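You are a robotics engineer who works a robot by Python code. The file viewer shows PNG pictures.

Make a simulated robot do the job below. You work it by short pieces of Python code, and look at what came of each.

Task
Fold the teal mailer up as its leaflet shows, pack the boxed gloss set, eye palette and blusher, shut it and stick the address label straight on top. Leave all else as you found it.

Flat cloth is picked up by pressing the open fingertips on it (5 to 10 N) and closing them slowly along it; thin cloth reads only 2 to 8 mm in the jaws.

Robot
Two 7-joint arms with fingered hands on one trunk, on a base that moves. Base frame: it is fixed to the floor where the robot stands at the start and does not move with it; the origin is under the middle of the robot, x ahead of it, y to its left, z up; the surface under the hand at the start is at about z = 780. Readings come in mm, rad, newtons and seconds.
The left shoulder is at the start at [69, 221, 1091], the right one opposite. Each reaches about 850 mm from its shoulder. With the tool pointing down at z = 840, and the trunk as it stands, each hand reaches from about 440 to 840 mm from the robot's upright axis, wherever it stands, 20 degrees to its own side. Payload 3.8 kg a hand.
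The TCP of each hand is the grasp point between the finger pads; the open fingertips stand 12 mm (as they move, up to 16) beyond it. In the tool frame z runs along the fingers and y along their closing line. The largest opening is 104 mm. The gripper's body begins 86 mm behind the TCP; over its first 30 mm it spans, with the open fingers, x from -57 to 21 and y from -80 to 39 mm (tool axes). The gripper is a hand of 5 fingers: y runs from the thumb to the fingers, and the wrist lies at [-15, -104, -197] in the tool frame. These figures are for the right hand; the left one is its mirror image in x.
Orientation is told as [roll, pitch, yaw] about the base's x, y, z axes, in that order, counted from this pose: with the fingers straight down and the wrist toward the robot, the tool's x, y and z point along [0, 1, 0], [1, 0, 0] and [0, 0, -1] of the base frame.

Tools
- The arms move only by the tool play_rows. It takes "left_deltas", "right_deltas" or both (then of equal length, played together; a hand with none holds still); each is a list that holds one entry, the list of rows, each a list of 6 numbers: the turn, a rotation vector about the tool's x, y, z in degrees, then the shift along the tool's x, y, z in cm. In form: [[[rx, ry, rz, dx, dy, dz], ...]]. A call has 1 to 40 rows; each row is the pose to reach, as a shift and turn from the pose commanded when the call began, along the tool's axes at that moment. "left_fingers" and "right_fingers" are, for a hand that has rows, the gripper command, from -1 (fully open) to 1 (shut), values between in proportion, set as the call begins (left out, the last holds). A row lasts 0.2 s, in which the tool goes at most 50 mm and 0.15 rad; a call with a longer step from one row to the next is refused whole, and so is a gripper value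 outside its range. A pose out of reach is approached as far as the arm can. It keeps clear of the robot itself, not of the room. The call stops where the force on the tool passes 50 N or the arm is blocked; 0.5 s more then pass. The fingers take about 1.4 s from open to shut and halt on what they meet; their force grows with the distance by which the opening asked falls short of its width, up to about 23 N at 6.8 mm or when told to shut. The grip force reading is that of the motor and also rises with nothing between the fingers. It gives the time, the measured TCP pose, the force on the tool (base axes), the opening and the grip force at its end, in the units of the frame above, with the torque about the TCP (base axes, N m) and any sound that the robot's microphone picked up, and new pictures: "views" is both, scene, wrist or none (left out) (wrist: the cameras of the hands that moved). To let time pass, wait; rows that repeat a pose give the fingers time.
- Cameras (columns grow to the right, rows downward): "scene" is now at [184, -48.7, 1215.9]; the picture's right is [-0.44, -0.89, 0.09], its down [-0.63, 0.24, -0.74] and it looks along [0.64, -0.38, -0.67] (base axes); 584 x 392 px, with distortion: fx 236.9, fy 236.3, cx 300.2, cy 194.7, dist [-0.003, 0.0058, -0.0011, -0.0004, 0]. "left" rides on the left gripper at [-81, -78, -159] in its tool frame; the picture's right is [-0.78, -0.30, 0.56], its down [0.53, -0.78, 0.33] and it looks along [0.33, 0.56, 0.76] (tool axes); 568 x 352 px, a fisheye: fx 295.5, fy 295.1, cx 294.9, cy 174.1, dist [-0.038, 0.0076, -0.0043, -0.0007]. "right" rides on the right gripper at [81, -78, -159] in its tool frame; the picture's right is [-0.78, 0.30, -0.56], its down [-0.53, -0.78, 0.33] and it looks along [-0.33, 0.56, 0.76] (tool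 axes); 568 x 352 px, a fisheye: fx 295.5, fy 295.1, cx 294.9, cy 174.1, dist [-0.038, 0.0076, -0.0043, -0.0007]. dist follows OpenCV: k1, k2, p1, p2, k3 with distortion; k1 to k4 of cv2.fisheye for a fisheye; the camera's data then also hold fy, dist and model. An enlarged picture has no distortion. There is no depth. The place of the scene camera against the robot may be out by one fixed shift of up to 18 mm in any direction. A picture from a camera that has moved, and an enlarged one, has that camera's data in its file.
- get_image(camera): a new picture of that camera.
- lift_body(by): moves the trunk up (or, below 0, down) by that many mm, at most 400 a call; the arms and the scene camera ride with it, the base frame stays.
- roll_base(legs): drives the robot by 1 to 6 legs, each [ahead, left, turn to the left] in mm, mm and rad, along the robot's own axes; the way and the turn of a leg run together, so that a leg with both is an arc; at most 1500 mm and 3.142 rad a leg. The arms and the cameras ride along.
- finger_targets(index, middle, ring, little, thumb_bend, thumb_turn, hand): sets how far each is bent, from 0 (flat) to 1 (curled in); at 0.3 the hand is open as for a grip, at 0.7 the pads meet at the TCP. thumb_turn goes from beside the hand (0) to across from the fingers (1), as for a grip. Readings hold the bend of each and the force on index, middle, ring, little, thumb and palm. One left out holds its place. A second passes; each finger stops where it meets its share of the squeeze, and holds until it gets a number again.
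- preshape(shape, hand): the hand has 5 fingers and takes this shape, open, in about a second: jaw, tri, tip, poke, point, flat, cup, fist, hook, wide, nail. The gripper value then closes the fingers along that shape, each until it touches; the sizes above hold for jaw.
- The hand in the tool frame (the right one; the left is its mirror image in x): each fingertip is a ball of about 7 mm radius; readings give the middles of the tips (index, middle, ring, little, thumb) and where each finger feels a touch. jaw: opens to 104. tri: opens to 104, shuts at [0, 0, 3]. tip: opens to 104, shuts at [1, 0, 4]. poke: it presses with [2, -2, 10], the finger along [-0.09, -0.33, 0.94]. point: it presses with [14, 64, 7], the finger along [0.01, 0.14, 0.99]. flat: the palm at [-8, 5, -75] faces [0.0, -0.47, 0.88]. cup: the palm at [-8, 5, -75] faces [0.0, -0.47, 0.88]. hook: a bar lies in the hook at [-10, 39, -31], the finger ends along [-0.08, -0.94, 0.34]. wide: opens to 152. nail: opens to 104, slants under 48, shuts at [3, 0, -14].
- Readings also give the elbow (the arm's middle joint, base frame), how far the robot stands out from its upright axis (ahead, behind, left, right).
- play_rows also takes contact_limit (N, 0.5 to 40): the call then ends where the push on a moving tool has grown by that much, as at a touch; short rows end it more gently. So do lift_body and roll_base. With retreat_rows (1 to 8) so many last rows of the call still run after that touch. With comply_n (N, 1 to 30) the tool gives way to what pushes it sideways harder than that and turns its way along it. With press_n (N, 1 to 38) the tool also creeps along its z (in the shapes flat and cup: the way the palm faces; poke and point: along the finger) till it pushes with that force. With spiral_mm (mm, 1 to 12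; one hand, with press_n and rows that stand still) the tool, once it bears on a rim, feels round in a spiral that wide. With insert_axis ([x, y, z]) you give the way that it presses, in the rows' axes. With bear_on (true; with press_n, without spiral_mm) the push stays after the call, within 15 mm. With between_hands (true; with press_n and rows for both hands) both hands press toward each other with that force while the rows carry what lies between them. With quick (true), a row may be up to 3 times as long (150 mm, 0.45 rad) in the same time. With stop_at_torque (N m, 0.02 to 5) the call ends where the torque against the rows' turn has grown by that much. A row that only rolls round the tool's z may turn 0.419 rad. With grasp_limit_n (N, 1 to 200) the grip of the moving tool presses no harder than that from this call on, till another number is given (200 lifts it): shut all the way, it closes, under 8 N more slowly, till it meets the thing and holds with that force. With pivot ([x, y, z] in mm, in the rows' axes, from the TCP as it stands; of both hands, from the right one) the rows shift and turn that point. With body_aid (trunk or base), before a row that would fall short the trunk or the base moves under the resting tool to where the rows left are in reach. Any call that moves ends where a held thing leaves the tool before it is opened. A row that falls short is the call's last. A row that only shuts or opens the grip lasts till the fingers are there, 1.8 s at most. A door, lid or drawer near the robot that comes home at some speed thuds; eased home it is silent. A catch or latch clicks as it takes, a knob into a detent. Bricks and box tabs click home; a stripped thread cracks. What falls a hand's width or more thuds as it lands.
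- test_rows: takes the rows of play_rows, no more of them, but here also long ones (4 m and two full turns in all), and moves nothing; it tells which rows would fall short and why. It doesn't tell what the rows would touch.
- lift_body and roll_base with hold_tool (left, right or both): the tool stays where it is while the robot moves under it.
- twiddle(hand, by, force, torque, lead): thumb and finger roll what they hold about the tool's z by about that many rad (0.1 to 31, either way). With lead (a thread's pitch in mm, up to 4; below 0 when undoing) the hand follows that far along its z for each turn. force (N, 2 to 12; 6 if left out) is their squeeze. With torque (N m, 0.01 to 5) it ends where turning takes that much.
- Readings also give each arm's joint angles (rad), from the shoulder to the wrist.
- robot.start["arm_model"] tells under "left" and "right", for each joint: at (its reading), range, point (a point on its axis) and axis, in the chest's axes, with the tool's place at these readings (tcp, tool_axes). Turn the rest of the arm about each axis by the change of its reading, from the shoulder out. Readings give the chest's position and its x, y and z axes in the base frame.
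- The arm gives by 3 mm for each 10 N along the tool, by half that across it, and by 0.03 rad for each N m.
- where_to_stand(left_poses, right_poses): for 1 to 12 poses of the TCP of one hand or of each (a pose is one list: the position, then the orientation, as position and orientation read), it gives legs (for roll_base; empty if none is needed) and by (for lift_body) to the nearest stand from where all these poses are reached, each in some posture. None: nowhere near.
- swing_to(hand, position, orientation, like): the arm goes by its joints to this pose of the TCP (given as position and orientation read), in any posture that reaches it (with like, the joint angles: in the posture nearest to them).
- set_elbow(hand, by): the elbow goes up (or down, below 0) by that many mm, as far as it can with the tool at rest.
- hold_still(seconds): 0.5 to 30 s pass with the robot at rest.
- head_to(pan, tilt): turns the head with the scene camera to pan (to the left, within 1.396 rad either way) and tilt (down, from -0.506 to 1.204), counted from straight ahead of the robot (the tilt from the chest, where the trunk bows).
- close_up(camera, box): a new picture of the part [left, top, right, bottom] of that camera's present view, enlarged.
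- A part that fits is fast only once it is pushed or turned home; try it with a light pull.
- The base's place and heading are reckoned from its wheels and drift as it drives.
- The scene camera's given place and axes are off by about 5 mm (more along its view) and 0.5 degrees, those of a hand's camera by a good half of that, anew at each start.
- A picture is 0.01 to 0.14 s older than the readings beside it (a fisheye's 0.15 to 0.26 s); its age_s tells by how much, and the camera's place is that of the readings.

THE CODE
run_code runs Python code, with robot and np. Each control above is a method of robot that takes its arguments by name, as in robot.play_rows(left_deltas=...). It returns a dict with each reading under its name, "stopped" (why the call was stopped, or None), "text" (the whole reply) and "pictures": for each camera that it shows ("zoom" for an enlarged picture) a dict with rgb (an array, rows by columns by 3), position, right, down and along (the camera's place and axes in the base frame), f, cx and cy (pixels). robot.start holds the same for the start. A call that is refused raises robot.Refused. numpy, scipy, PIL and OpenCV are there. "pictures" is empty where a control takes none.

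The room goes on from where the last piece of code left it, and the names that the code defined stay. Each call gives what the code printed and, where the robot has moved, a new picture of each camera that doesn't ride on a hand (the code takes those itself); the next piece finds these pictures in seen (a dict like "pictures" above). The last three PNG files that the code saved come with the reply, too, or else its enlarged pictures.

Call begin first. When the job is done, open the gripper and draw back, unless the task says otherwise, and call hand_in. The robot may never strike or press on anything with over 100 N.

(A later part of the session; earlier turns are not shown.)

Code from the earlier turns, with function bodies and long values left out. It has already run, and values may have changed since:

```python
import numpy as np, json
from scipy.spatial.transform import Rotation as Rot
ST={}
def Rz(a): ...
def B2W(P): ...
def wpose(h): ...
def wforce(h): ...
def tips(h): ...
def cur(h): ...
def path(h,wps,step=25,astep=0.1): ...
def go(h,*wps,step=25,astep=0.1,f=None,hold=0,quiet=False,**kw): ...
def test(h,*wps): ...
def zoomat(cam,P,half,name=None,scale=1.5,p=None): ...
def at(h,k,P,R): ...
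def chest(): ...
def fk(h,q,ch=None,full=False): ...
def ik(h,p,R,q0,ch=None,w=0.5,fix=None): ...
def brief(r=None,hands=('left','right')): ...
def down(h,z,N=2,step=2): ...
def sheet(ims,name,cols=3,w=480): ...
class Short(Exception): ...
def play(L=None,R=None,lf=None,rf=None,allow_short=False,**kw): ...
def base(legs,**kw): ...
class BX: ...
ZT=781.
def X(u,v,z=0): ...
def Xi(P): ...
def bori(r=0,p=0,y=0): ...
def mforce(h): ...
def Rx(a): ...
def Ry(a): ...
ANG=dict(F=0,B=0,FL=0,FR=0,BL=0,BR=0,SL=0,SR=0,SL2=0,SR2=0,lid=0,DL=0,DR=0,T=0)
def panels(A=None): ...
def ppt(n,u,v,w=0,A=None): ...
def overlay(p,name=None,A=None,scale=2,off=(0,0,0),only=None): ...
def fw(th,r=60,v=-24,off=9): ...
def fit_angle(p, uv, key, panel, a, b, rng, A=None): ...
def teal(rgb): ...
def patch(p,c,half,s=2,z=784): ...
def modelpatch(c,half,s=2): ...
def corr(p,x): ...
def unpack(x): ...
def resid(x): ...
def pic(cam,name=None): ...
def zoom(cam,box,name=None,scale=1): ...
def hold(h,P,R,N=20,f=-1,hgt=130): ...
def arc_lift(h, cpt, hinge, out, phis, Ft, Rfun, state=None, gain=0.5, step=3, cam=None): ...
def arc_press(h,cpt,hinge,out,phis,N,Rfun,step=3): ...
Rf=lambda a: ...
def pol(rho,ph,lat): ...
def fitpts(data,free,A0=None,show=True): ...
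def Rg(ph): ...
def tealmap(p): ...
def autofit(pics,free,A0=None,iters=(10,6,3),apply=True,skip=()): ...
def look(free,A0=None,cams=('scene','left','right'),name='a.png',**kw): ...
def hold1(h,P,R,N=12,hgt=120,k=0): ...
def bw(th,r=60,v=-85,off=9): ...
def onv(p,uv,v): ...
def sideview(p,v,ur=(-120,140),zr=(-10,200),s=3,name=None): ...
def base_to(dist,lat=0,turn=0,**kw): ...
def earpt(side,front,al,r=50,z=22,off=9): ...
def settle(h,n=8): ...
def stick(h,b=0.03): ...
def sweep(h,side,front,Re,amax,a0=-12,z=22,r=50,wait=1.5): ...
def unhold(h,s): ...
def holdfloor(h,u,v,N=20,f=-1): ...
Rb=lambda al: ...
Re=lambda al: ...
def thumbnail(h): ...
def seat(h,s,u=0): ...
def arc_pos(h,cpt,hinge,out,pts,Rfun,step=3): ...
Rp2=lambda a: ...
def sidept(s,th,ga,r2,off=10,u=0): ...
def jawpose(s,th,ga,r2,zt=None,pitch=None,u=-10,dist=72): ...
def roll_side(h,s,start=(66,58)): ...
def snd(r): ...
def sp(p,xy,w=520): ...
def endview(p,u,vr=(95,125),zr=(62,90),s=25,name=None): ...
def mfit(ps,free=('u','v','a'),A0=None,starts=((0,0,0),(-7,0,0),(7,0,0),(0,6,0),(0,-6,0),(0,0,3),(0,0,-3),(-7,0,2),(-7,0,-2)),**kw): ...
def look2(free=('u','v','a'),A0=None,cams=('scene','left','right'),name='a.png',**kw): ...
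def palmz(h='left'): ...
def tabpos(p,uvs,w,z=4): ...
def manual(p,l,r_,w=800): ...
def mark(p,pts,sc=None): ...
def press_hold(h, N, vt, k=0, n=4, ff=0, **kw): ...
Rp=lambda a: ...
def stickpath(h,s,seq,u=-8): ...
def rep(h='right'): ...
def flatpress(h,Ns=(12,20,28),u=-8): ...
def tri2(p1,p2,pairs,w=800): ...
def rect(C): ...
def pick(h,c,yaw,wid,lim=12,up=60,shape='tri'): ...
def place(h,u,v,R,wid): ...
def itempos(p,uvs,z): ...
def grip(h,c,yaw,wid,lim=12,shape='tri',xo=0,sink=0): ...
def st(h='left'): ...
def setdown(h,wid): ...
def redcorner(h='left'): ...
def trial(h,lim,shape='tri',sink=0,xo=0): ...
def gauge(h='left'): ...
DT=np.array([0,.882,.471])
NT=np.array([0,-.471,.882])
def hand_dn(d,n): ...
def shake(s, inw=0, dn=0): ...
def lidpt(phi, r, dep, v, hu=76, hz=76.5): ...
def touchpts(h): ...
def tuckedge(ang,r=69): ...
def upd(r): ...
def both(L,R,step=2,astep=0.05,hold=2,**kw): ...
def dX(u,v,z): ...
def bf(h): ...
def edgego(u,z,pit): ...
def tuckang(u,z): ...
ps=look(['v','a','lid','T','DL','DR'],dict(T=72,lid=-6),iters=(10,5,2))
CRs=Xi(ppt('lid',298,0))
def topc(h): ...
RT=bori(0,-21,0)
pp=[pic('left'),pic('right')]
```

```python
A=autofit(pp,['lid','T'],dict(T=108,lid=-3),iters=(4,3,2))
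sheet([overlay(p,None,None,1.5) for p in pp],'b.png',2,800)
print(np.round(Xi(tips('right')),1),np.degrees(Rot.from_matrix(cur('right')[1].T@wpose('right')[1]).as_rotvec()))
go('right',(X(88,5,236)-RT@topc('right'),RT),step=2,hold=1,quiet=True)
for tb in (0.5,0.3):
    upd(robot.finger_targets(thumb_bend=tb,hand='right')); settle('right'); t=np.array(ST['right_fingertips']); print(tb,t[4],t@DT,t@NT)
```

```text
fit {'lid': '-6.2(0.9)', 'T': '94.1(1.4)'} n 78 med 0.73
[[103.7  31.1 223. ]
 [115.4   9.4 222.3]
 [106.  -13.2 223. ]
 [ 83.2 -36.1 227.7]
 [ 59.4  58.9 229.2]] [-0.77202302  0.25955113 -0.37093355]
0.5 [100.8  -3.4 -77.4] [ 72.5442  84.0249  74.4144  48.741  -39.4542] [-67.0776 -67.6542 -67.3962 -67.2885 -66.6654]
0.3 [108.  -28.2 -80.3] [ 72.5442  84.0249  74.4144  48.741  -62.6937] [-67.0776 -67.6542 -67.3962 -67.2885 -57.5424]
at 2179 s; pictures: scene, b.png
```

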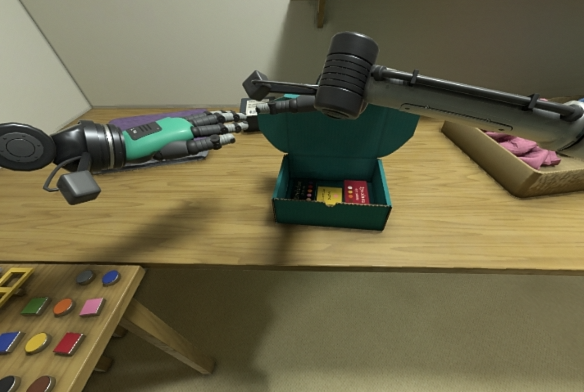

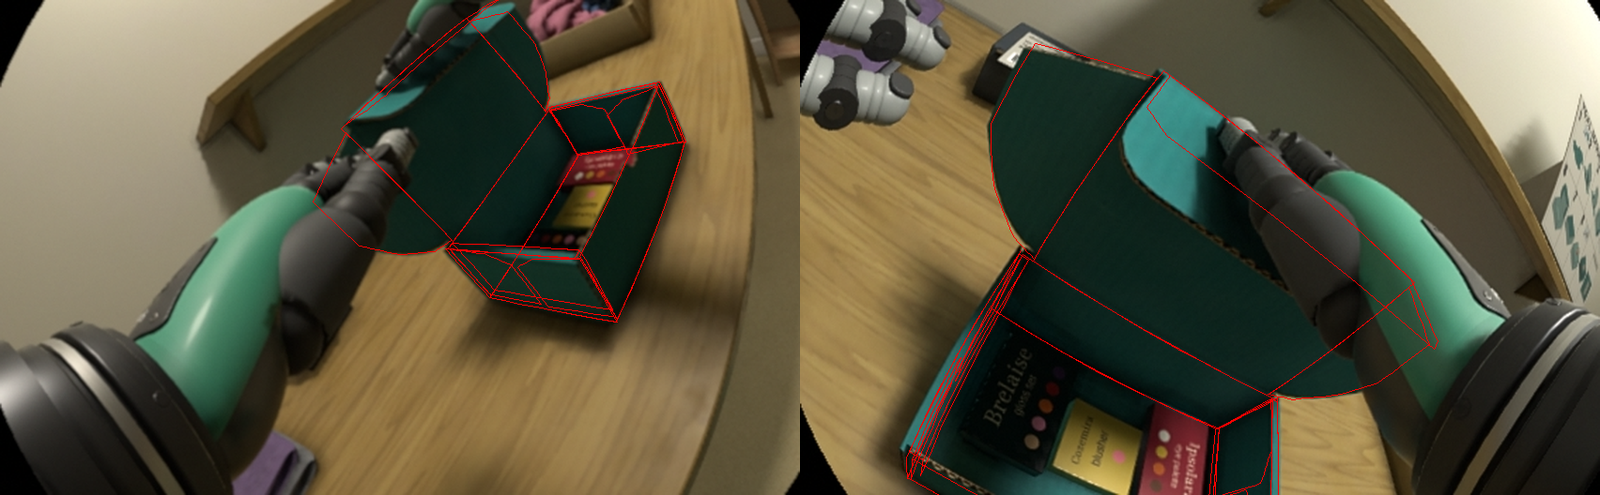

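```python
sheet([overlay(pp[1],None,dict(T=t,lid=-5),1.5,only=['T']) for t in (102,108,114)],'b.png',3,600)
upd(robot.preshape(shape='flat',hand='right')); settle('right')
def tophold(h,u,v,N=17):
    s=1 if h=='left' else -1
    R=bori(0,-19,12.5*s); t=np.array(ST[h+'_fingertips']); c=(t[3]+t[4])/2
    go(h,(X(u,v,250)-R@c,R),step=8,astep=0.04,hold=1,quiet=True)
    for z in (236,231,226,222,218,214,210):
        go(h,(X(u,v,z)-R@c,R),step=1.5,hold=2,quiet=True); print(z,bf(h),ST[h+'_finger forces'],touchpts(h))
        if bf(h)[2]>N-1.5: break
    print(np.round(Xi(tips(h)),1))
tophold('right',87,12)
pp=[pic('left'),pic('right')]
sheet([overlay(p,None,dict(T=98,lid=-5),1.5) for p in pp],'a.png',2,800)
```

```text
236 [0.6 1.3 8.9] [28.1, 0.0, 0.0, 6.0, 25.1, 0.0] [[63.6, 41.1, 248.4], None, None, [51.3, -18.8, 241.5], [89.8, 64.6, 239.8]]
231 [ 0.2  2.  12.6] [36.8, 0.0, 0.0, 1.9, 27.0, 0.1] [[61.0, 40.6, 245.4], None, None, [87.1, -32.5, 226.7], [87.4, 63.5, 238.6]]
226 [-0.4  2.8 17.3] [36.1, 0.0, 0.0, 2.4, 21.7, 0.0] [[122.7, 26.8, 226.2], None, None, [85.4, -33.6, 228.0], [85.9, 64.9, 237.6]]
[[123.9  27.1 229.9]
 [128.9   3.  226.5]
 [114.9 -17.1 227.9]
 [ 86.  -32.9 231.4]
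 [ 84.2  65.2 233.2]]
at 2192 s; pictures: scene, b.png, a.png
```

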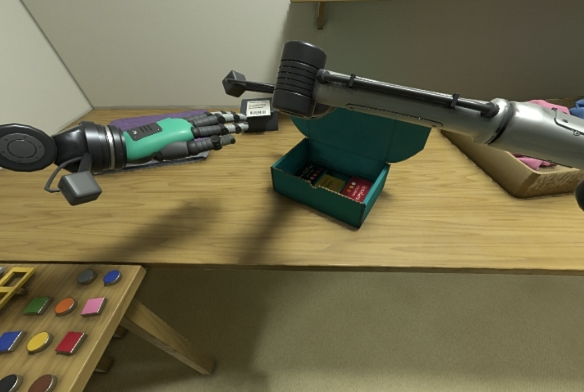

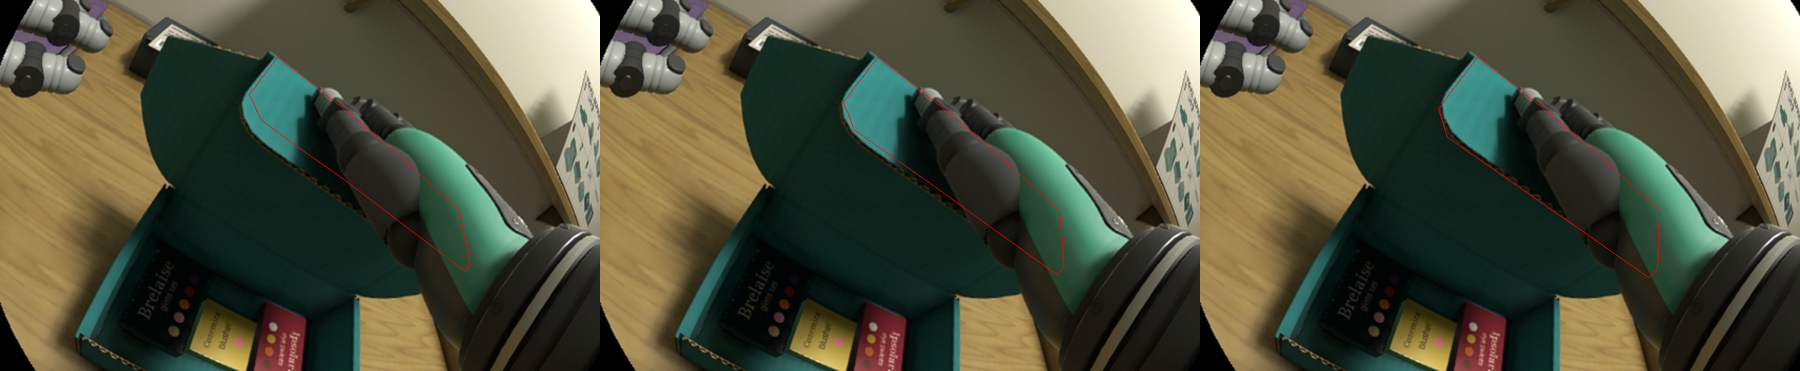

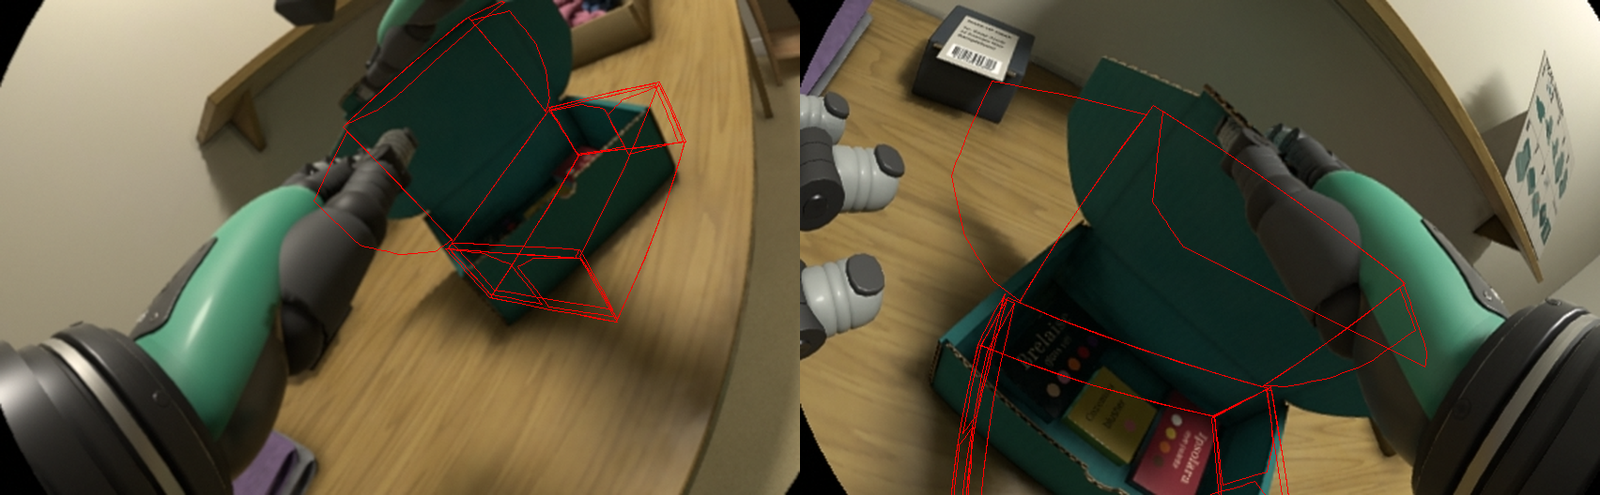

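```python
st('right'); print(ST['right_fingertips'],ST['right_bend'])
z1=zoomat('scene',X(20,0,120),110); z2=zoomat('left',X(70,20,225),90); z3=zoomat('right',X(70,50,225),110)
sheet([z1,z2,z3],'a.png',2,800)
```

```text
2192.0 0.0 [36.1, 0.0, 0.0, 2.4, 21.7, 0.0] [[11.4, 95.7, -24.1], None, None, [-55.4, 73.4, -32.9], [40.8, 58.7, -50.6]]
[[11.9, 98.0, -27.2], [-10.6, 106.0, -20.1], [-33.2, 97.4, -24.4], [-54.7, 75.0, -36.0], [40.9, 55.5, -47.1]] [0.0, 0.0, 0.0, 0.0, 0.7, 0.02]
at 2192 s; pictures: a.png
```

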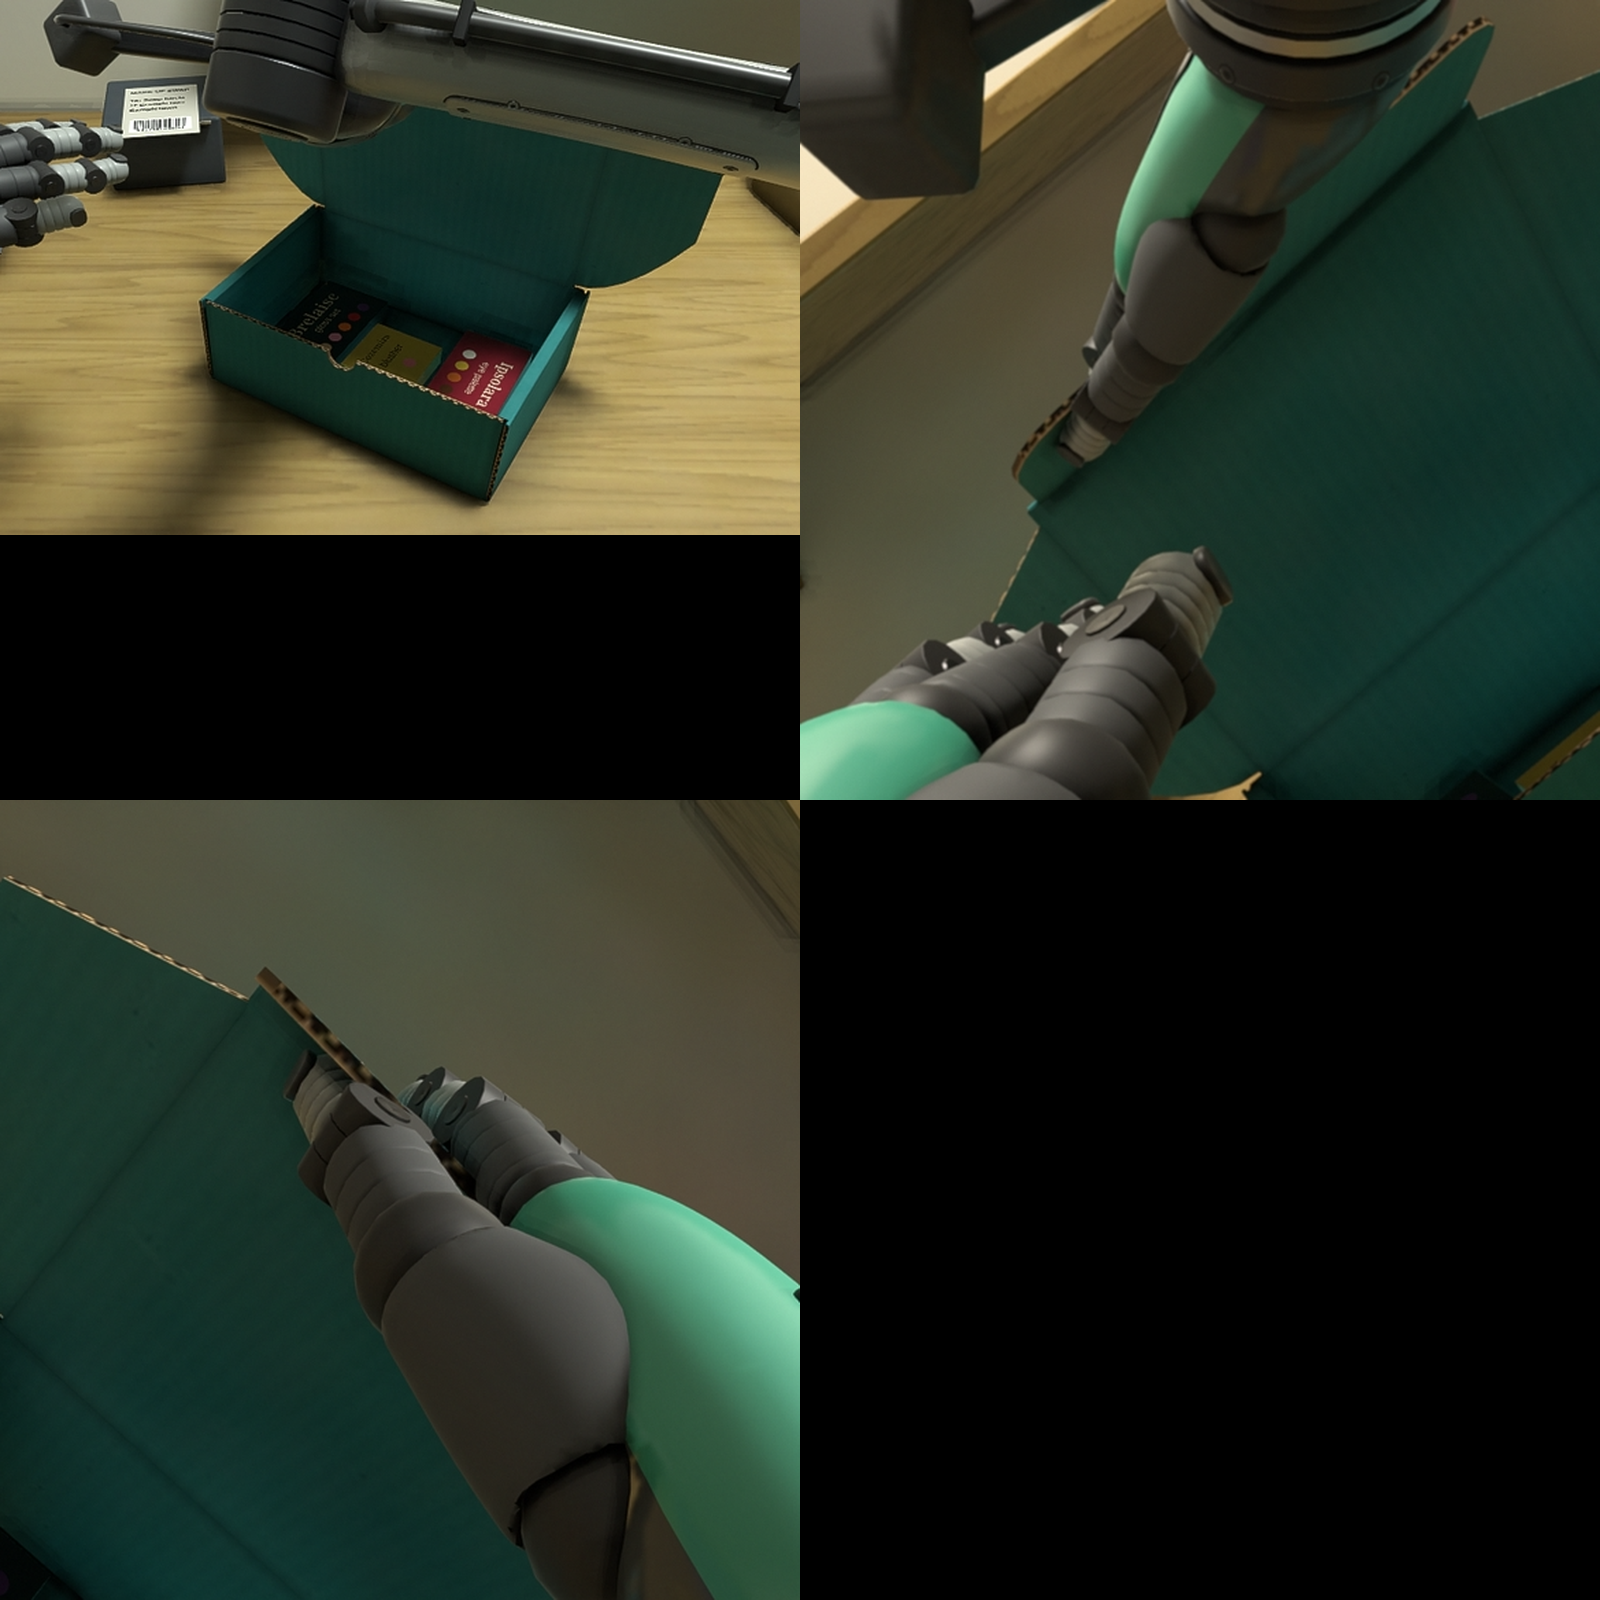

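```python
BX0=(BX.u,BX.v,BX.a)
manual(z1,(203,301),(505,420))
pp=[z1,pic('left'),pic('right')]
A=autofit(pp,['u','v','a','lid'],dict(T=72,lid=-3),iters=(5,3,2))
sheet([overlay(p,None,dict(T=72),1.5) for p in pp],'b.png',2,800)
print(np.round(Xi(tips('right')),1))
for k in range(8):
    p0,R0=cur('right'); f=bf('right')[2]
    if f<2.5: break
    go('right',p0+[0,0,min(4,max(1,f*0.5))],step=1.5,hold=2,quiet=True); print(bf('right'),ST['right_finger forces'])
```

```text
manual -9.2 119.3 -31.9 len 227.0
fit {'u': '-6.7(0.5)', 'v': '116.0(0.3)', 'a': '-32.0(0.2)', 'lid': '5.3(0.5)'} n 173 med 0.58
[[ 54.4  57.4 229.9]
 [ 69.8  38.1 226.5]
 [ 66.2  13.8 227.9]
 [ 47.4 -13.2 231.4]
 [  1.8  73.7 233.2]]
[-1.1  1.5 14.7] [29.7, 0.1, 0.0, 3.7, 19.4, 0.0]
[-0.4  2.1 11.6] [31.0, 0.0, 0.0, 0.0, 20.6, 0.0]
[-0.   1.7  9.5] [30.3, 0.1, 0.0, 0.0, 21.9, 0.0]
[0.3 0.7 6.6] [30.7, 0.0, 0.1, 0.0, 25.2, 0.0]
[0.4 0.6 3.8] [28.7, 0.1, 0.1, 0.0, 25.1, 0.0]
[ 0.9 -0.4  1.8] [26.6, 0.0, 0.0, 0.0, 24.4, 0.0]
at 2200 s; pictures: scene, b.png
```

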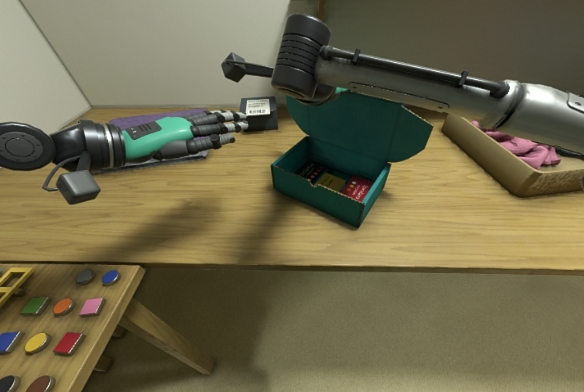

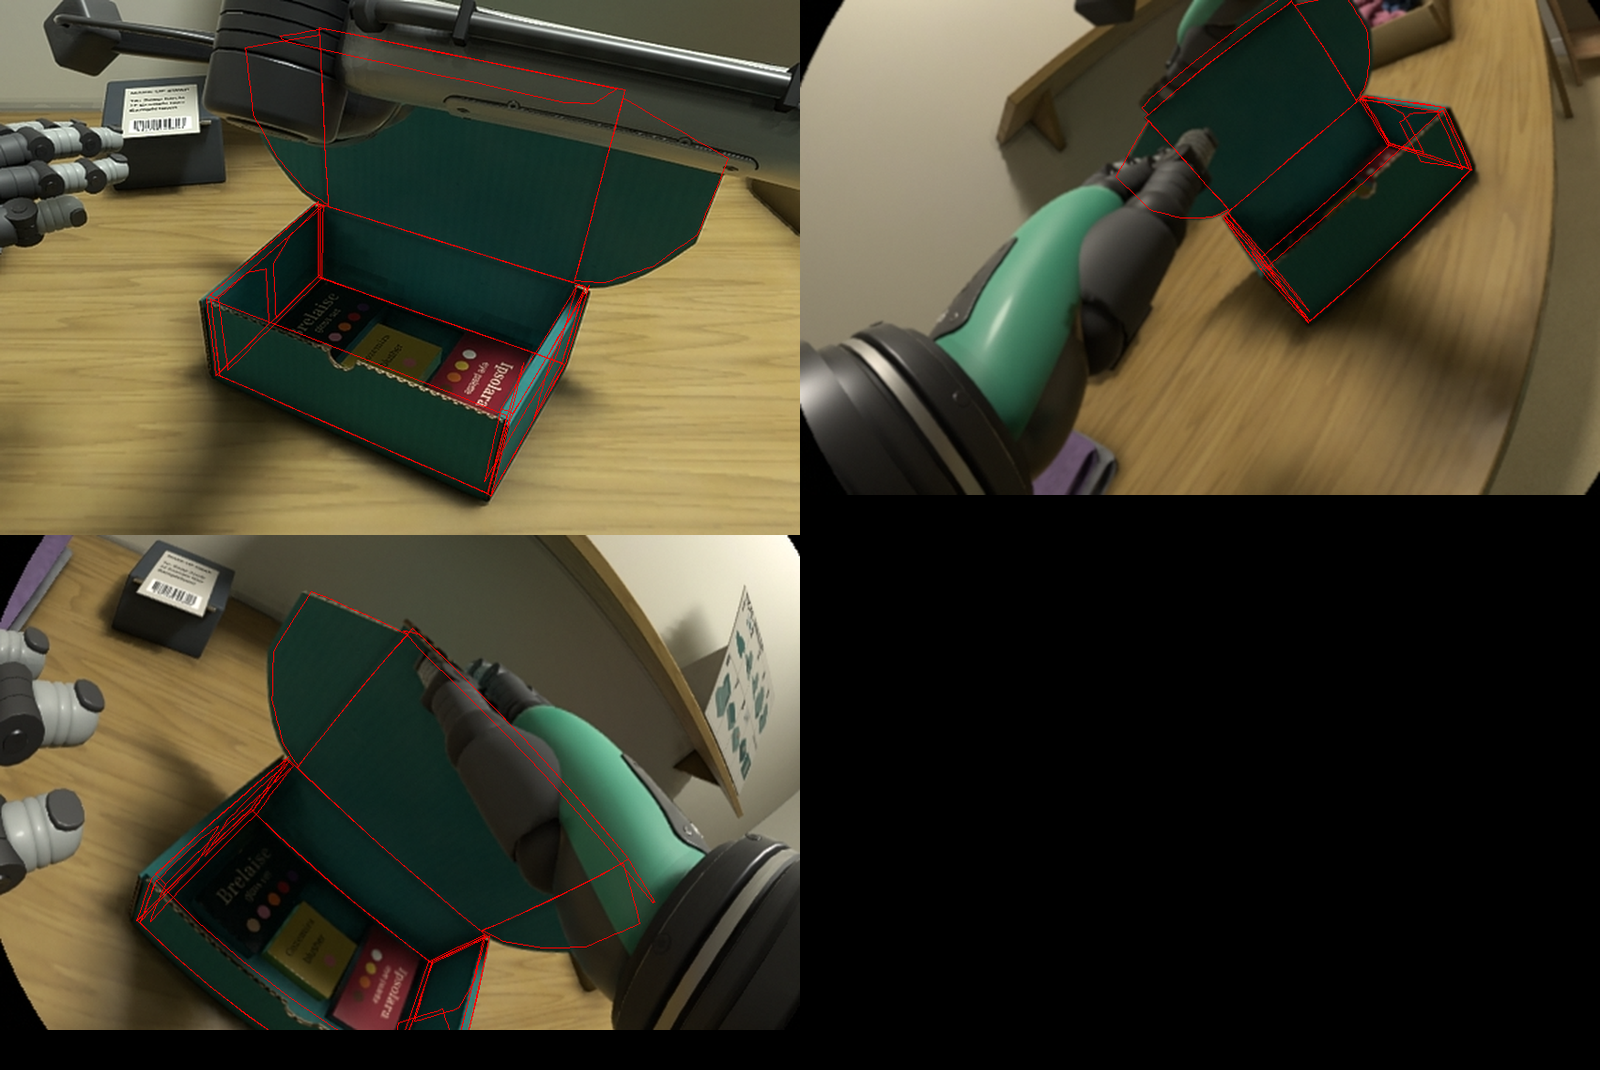

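```python
def carrybox(h,u1,v1,a1,step=3,dz=0):
    p0,R0=cur(h); c0=X(0,0,0); c1=np.array([u1,v1,ZT]); da=a1-BX.a
    n=int(max(np.linalg.norm(c1-c0)/step,abs(da)/0.02))+1; seq=[]
    for k in range(1,n+1):
        t=k/n; Q=Rz(da*t); seq.append((c0+(c1-c0)*t+Q@(p0-c0)+[0,0,dz*t],Q@R0))
    seq+=[seq[-1]]*2
    r=play(L=seq) if h=='left' else play(R=seq)
    BX.u,BX.v,BX.a=u1,v1,a1; brief(r,(h,))
carrybox('right',-56,120,np.radians(-5))
pp=[zoomat('scene',X(20,0,120),110),pic('left'),pic('right')]
sheet([overlay(p,None,dict(T=72),1.5) for p in pp],'a.png',2,800)
```

```text
t=2205 stop=
 right p=[-72.9 143.4 961.8] o=[ -0.9 -17.5   9.5] F=[ 0.2 -0.8  0.7] open=96.2 ff=[21.7, 0.0, 0.0, 0.1, 20.7, 0.0]
at 2205 s; pictures: scene, a.png
```

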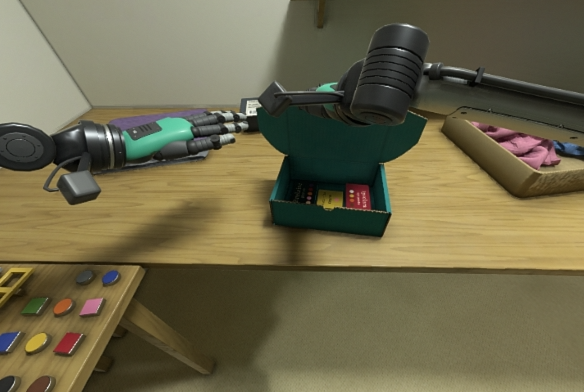

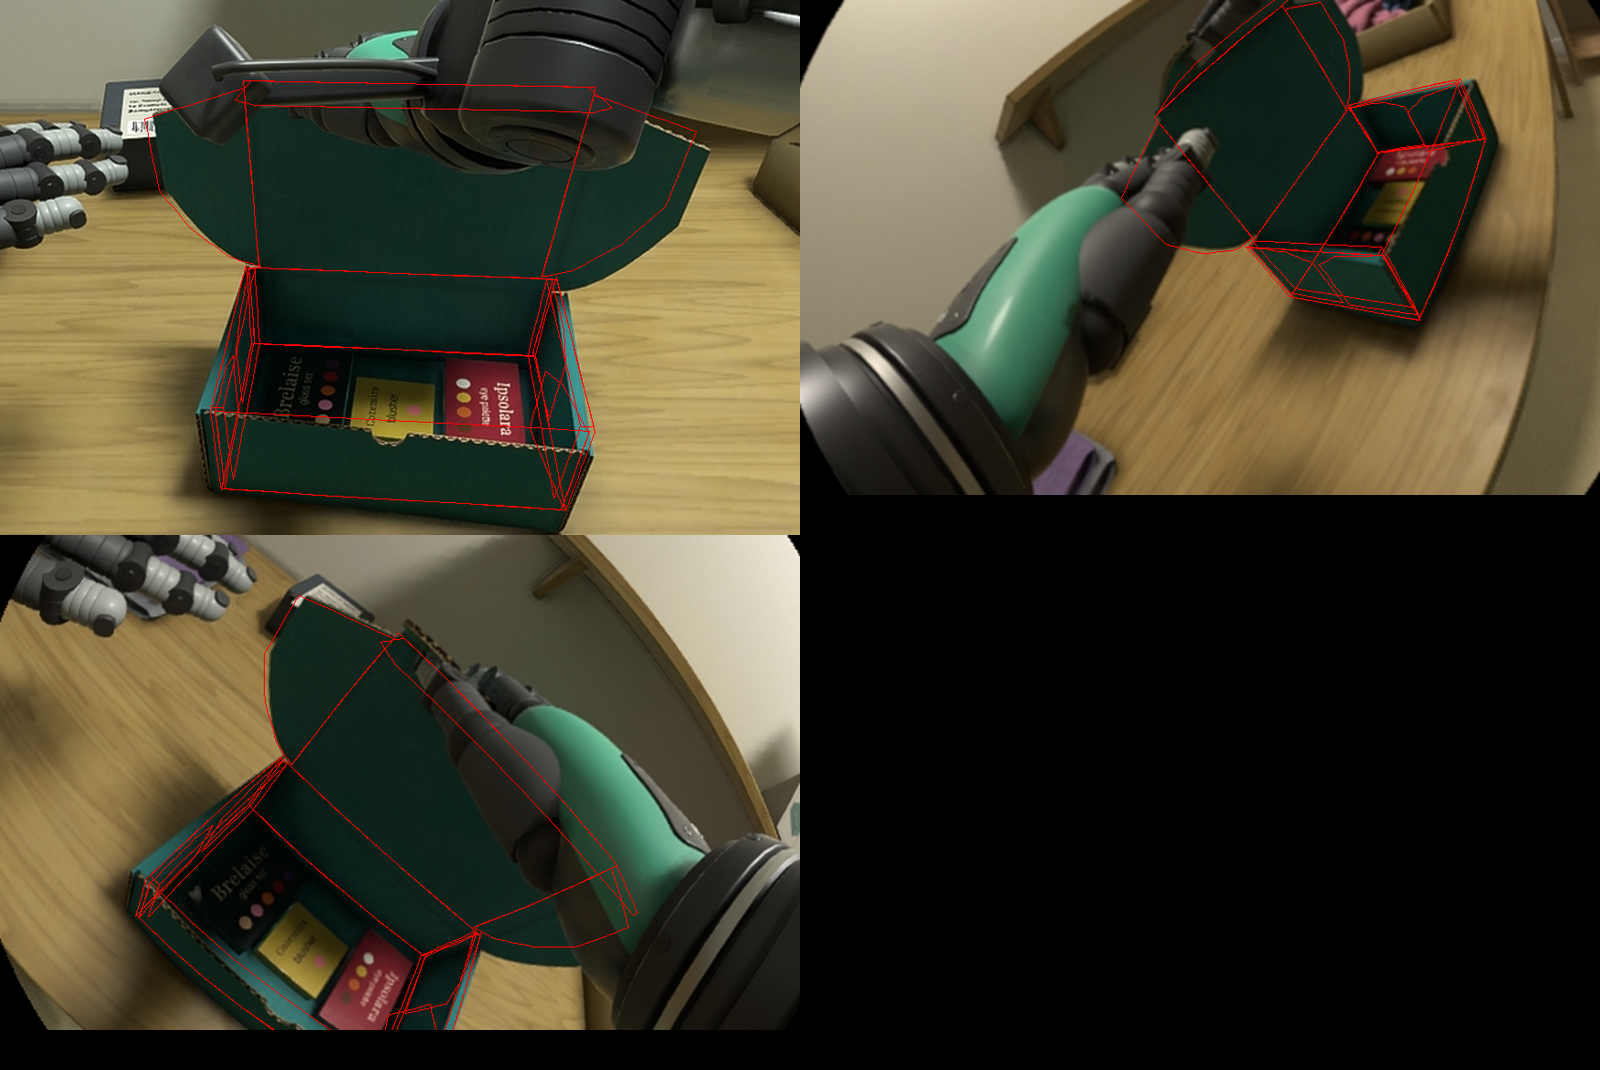

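```python
manual(pp[0],(199,411),(592,453))
for k in range(7):
    p0,R0=cur('right'); f=bf('right')[2]
    if f>14: break
    go('right',p0+dX(3 if k in(1,2,3,4) else 0,0,-4),step=1.5,hold=2,quiet=True); print(bf('right'),ST['right_finger forces'])
pp=[zoomat('scene',X(20,0,120),110),pic('left'),pic('right')]
A=autofit(pp,['u','v','a','lid','DL','DR'],dict(T=58,lid=1),iters=(6,3,2),skip=('T',))
sheet([overlay(p,None,dict(T=58),1.5) for p in pp],'b.png',2,800)
upd(robot.finger_targets(index=0.3,hand='left')); settle('left'); print(ST['left_fingertips'])
R=shake(1,30,20)
test('left',at('left',0,X(90,215,172),R),at('left',0,X(25,112,172),shake(1,10,20)))
print(np.round(B2W(ST['left_elbow'])))
```

```text
manual -64.6 120.6 -9.2 len 232.1
[0.5 0.9 3.4] [21.5, 0.0, 0.0, 0.1, 19.2, 0.1]
[-0.1  2.9  5.7] [23.7, 0.1, 0.0, 0.0, 17.6, 0.0]
[-0.8  2.3  9.3] [24.6, 0.1, 0.0, 0.1, 16.6, 0.1]
[-0.4  2.3 12. ] [28.1, 0.1, 0.0, 0.2, 16.8, 0.0]
[-0.2  2.5 15.4] [30.6, 0.0, 0.0, 1.0, 16.6, 0.0]
fit {'u': '-61.6(0.9)', 'v': '122.1(0.3)', 'a': '-9.6(0.3)', 'lid': '3.4(1.0)', 'DL': '10.5(2.8)', 'DR': '-9.3(2.2)'} n 158 med 0.64
[[-6.2, 58.6, 3.2], [11.3, 105.2, -20.3], [33.4, 98.5, -23.5], [53.2, 74.9, -34.8], [-39.9, 57.1, -47.2]]
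every row is in reach
left fingertips at the last pose, as now bent (base frame): [[693.0, -13.0, 952.0], [736.0, 8.0, 923.0], [722.0, 16.0, 905.0], [695.0, 31.0, 894.0], [709.0, 31.0, 990.0]]
[-502.  673. 1057.]
at 2215 s; pictures: scene, b.png
```

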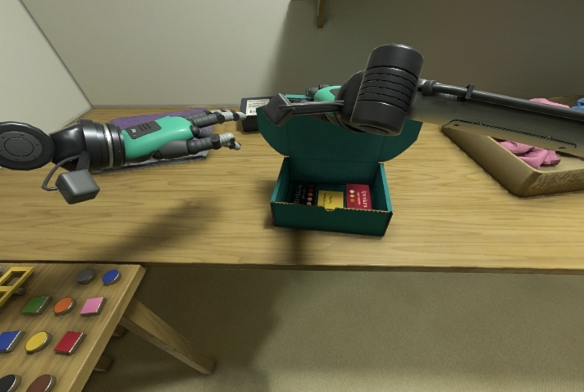

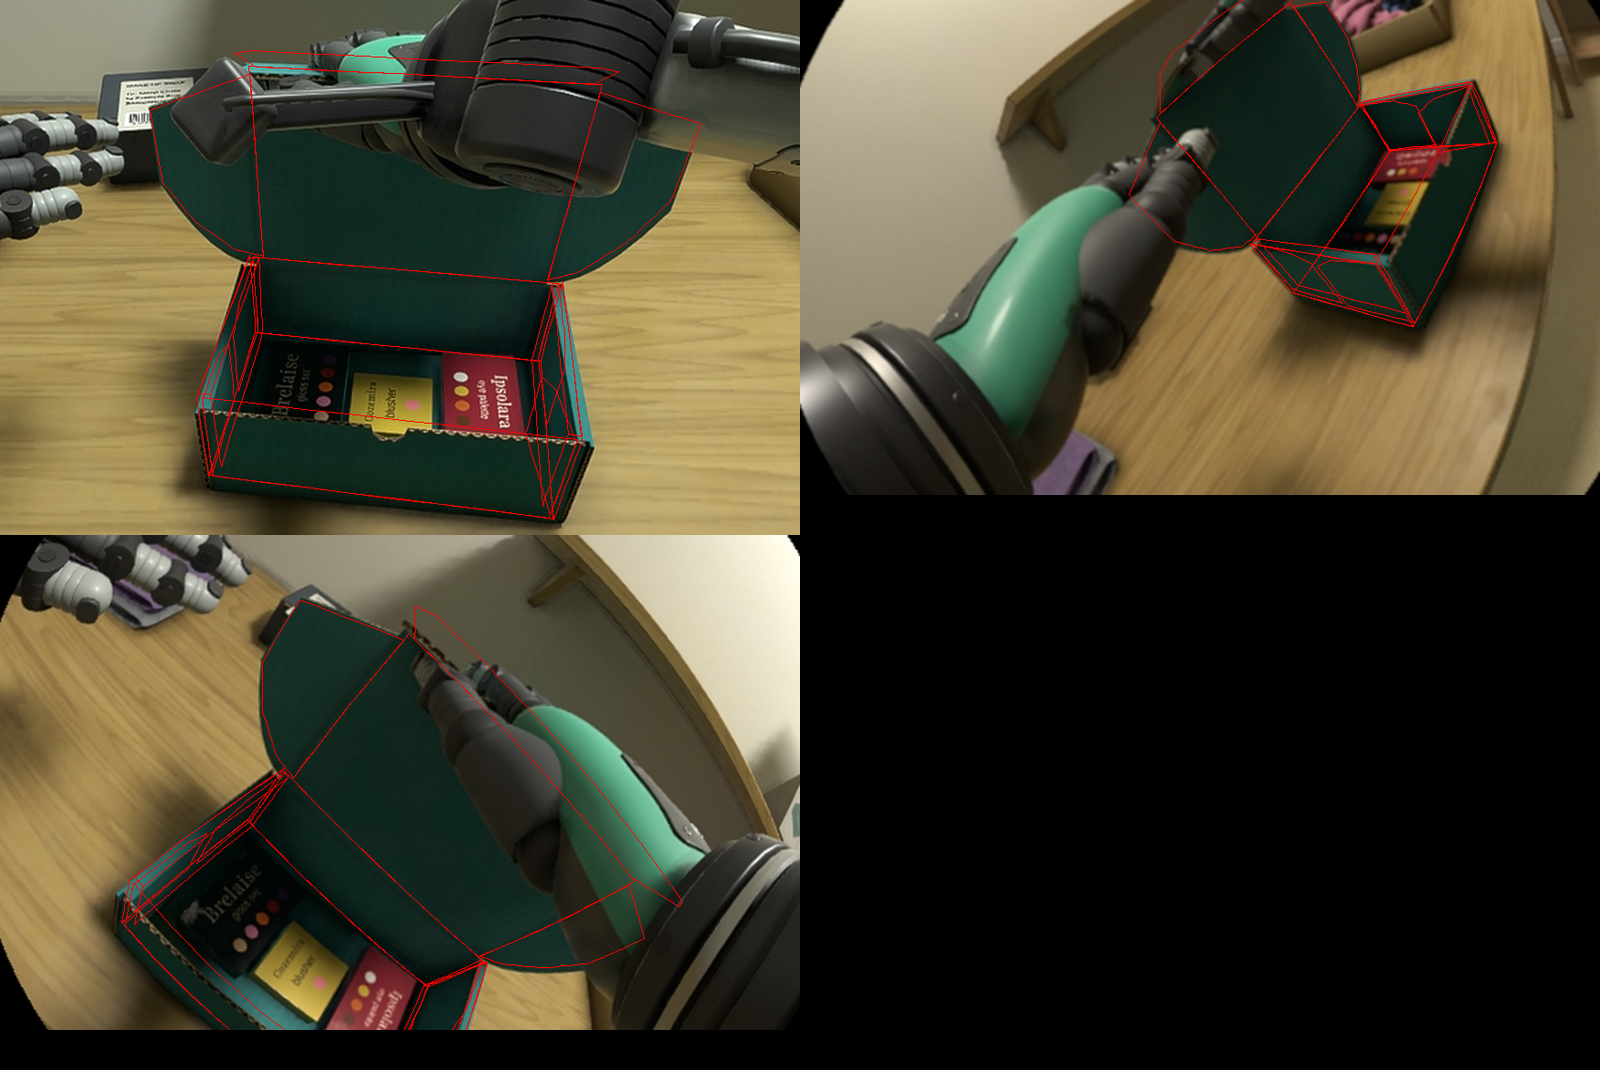

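```python
BX.u,BX.v,BX.a=-65,121,np.radians(-8.7)
A=autofit(pp,['v','lid'],dict(T=68,lid=0,DL=0,DR=0),iters=(4,2),skip=('T',)); ANG.update(T=68,DL=0,DR=0)
print(np.round(Xi(ppt('lid',246,103.5)),1),np.round(Xi(ppt('DL',246,168.5)),1))
def elb(h): return B2W(ST[h+'_elbow'])
def gosafe(h,*wps,step=20,astep=0.1,chunk=5,zmin=960,**kw):
    seq=path(h,wps,step,astep)
    for i in range(0,len(seq),chunk):
        r=play(L=seq[i:i+chunk],**kw) if h=='left' else play(R=seq[i:i+chunk],**kw)
        if r['stopped']: brief(r,(h,)); return r
        if elb(h)[2]<zmin:
            z0=elb(h)[2]; upd(robot.set_elbow(hand=h,by=80)); print('elbow',h,round(z0),'->',round(elb(h)[2]))
    print(h,'elbow',np.round(elb(h)),ST[h+'_joint angles']); return r
R=shake(1,30,20)
gosafe('left',at('left',0,X(30,235,200),R),at('left',0,X(95,215,172),R))
pp=[zoomat('scene',X(40,100,150),90),pic('left'),pic('right')]
sheet([overlay(p,None,None,1.5) for p in pp],'a.png',2,800)
```

```text
fit {'v': '122.6(0.3)', 'lid': '4.4(0.9)'} n 142 med 0.68
[ 67.8 103.5 172.5] [ 67.8 168.5 172.5]
left elbow [-385.  598.  979.] [1.223, 0.93, -0.895, 1.199, 2.48, -0.939, 0.501]
at 2222 s; pictures: scene, a.png
```

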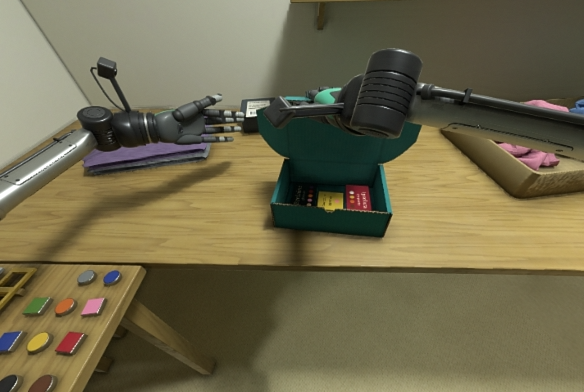

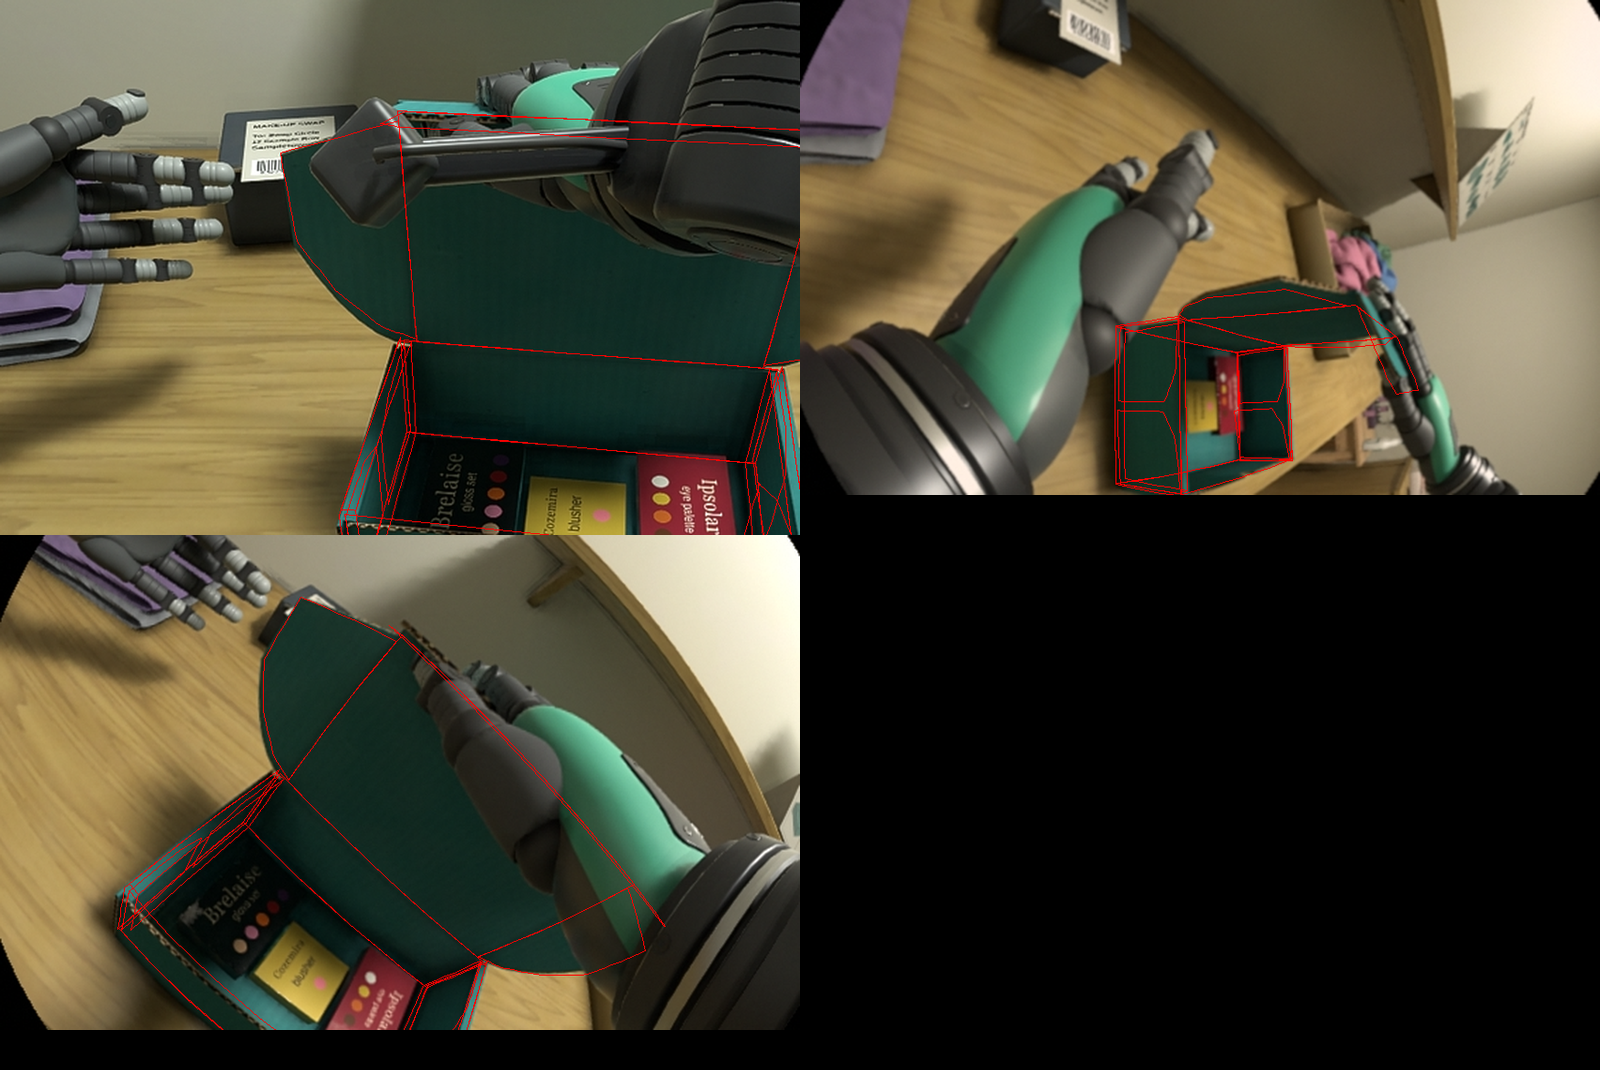

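```python
A=autofit(pp,['u','v','a','lid','DL'],dict(lid=0),iters=(6,3,2),skip=('T',))
CL=Xi(ppt('lid',246,103.5)); print(np.round(CL,1),np.round(Xi(ppt('DL',246,168.5)),1))
sheet([overlay(p,None,None,1.5) for p in pp[1:]],'b.png',2,800)
def flappose(h,th,C,dep=52,off=8.5):
    s=1 if h=='left' else -1; a=np.radians(th)
    P=C+dep*np.array([-np.sin(a),s*np.cos(a),0])+off*np.array([np.cos(a),s*np.sin(a),0])
    return at(h,0,X(*P),shake(s,np.interp(th,[0,90],[32,12]),20))
def sweep(h,C,ths,**kw):
    o='right' if h=='left' else 'left'
    for th in ths:
        r=go(h,flappose(h,th,C,**kw),step=2.5,astep=0.04,hold=1,quiet=True); print(th,bf(h),ST[h+'_finger forces'][:2],touchpts(h)[0],'hold',bf(o))
        if r['stopped']: break
R=shake(1,32,20)
go('left',at('left',0,X(CL[0]+28,195,172),R),flappose('left',-20,CL),step=6,quiet=True,contact_limit=3)
sweep('left',CL,[-8,3,15,30,45])
pp=[zoomat('scene',X(40,100,150),90),pic('left'),pic('right')]
sheet([overlay(p,None,dict(DL=45),1.5) for p in pp],'a.png',2,800)
```

```text
fit {'u': '-59.6(0.5)', 'v': '122.0(0.2)', 'a': '-9.2(0.2)', 'lid': '1.4(0.4)', 'DL': '19.6(1.2)'} n 152 med 0.52
[ 72.8 103.5 172.8] [ 51.  164.7 172.1]
-8 [ 0.2  0.3 -0.9] [0.0, 0.0] None hold [-0.2  1.3 17. ]
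3 [ 0.7  0.5 -0.7] [0.1, 0.0] None hold [-0.   1.1 17. ]
15 [0.7 1.1 0. ] [0.8, 0.0] [54.9, 171.6, 172.7] hold [-0.7  2.  15.5]
30 [1.  0.9 0.2] [1.3, 0.0] [50.4, 169.8, 174.6] hold [-0.2  1.4 16.1]
45 [2.5 1.  0.7] [2.6, 0.0] [34.8, 142.5, 171.9] hold [-2.7 -0.3 15.5]
at 2235 s; pictures: scene, b.png, a.png
```

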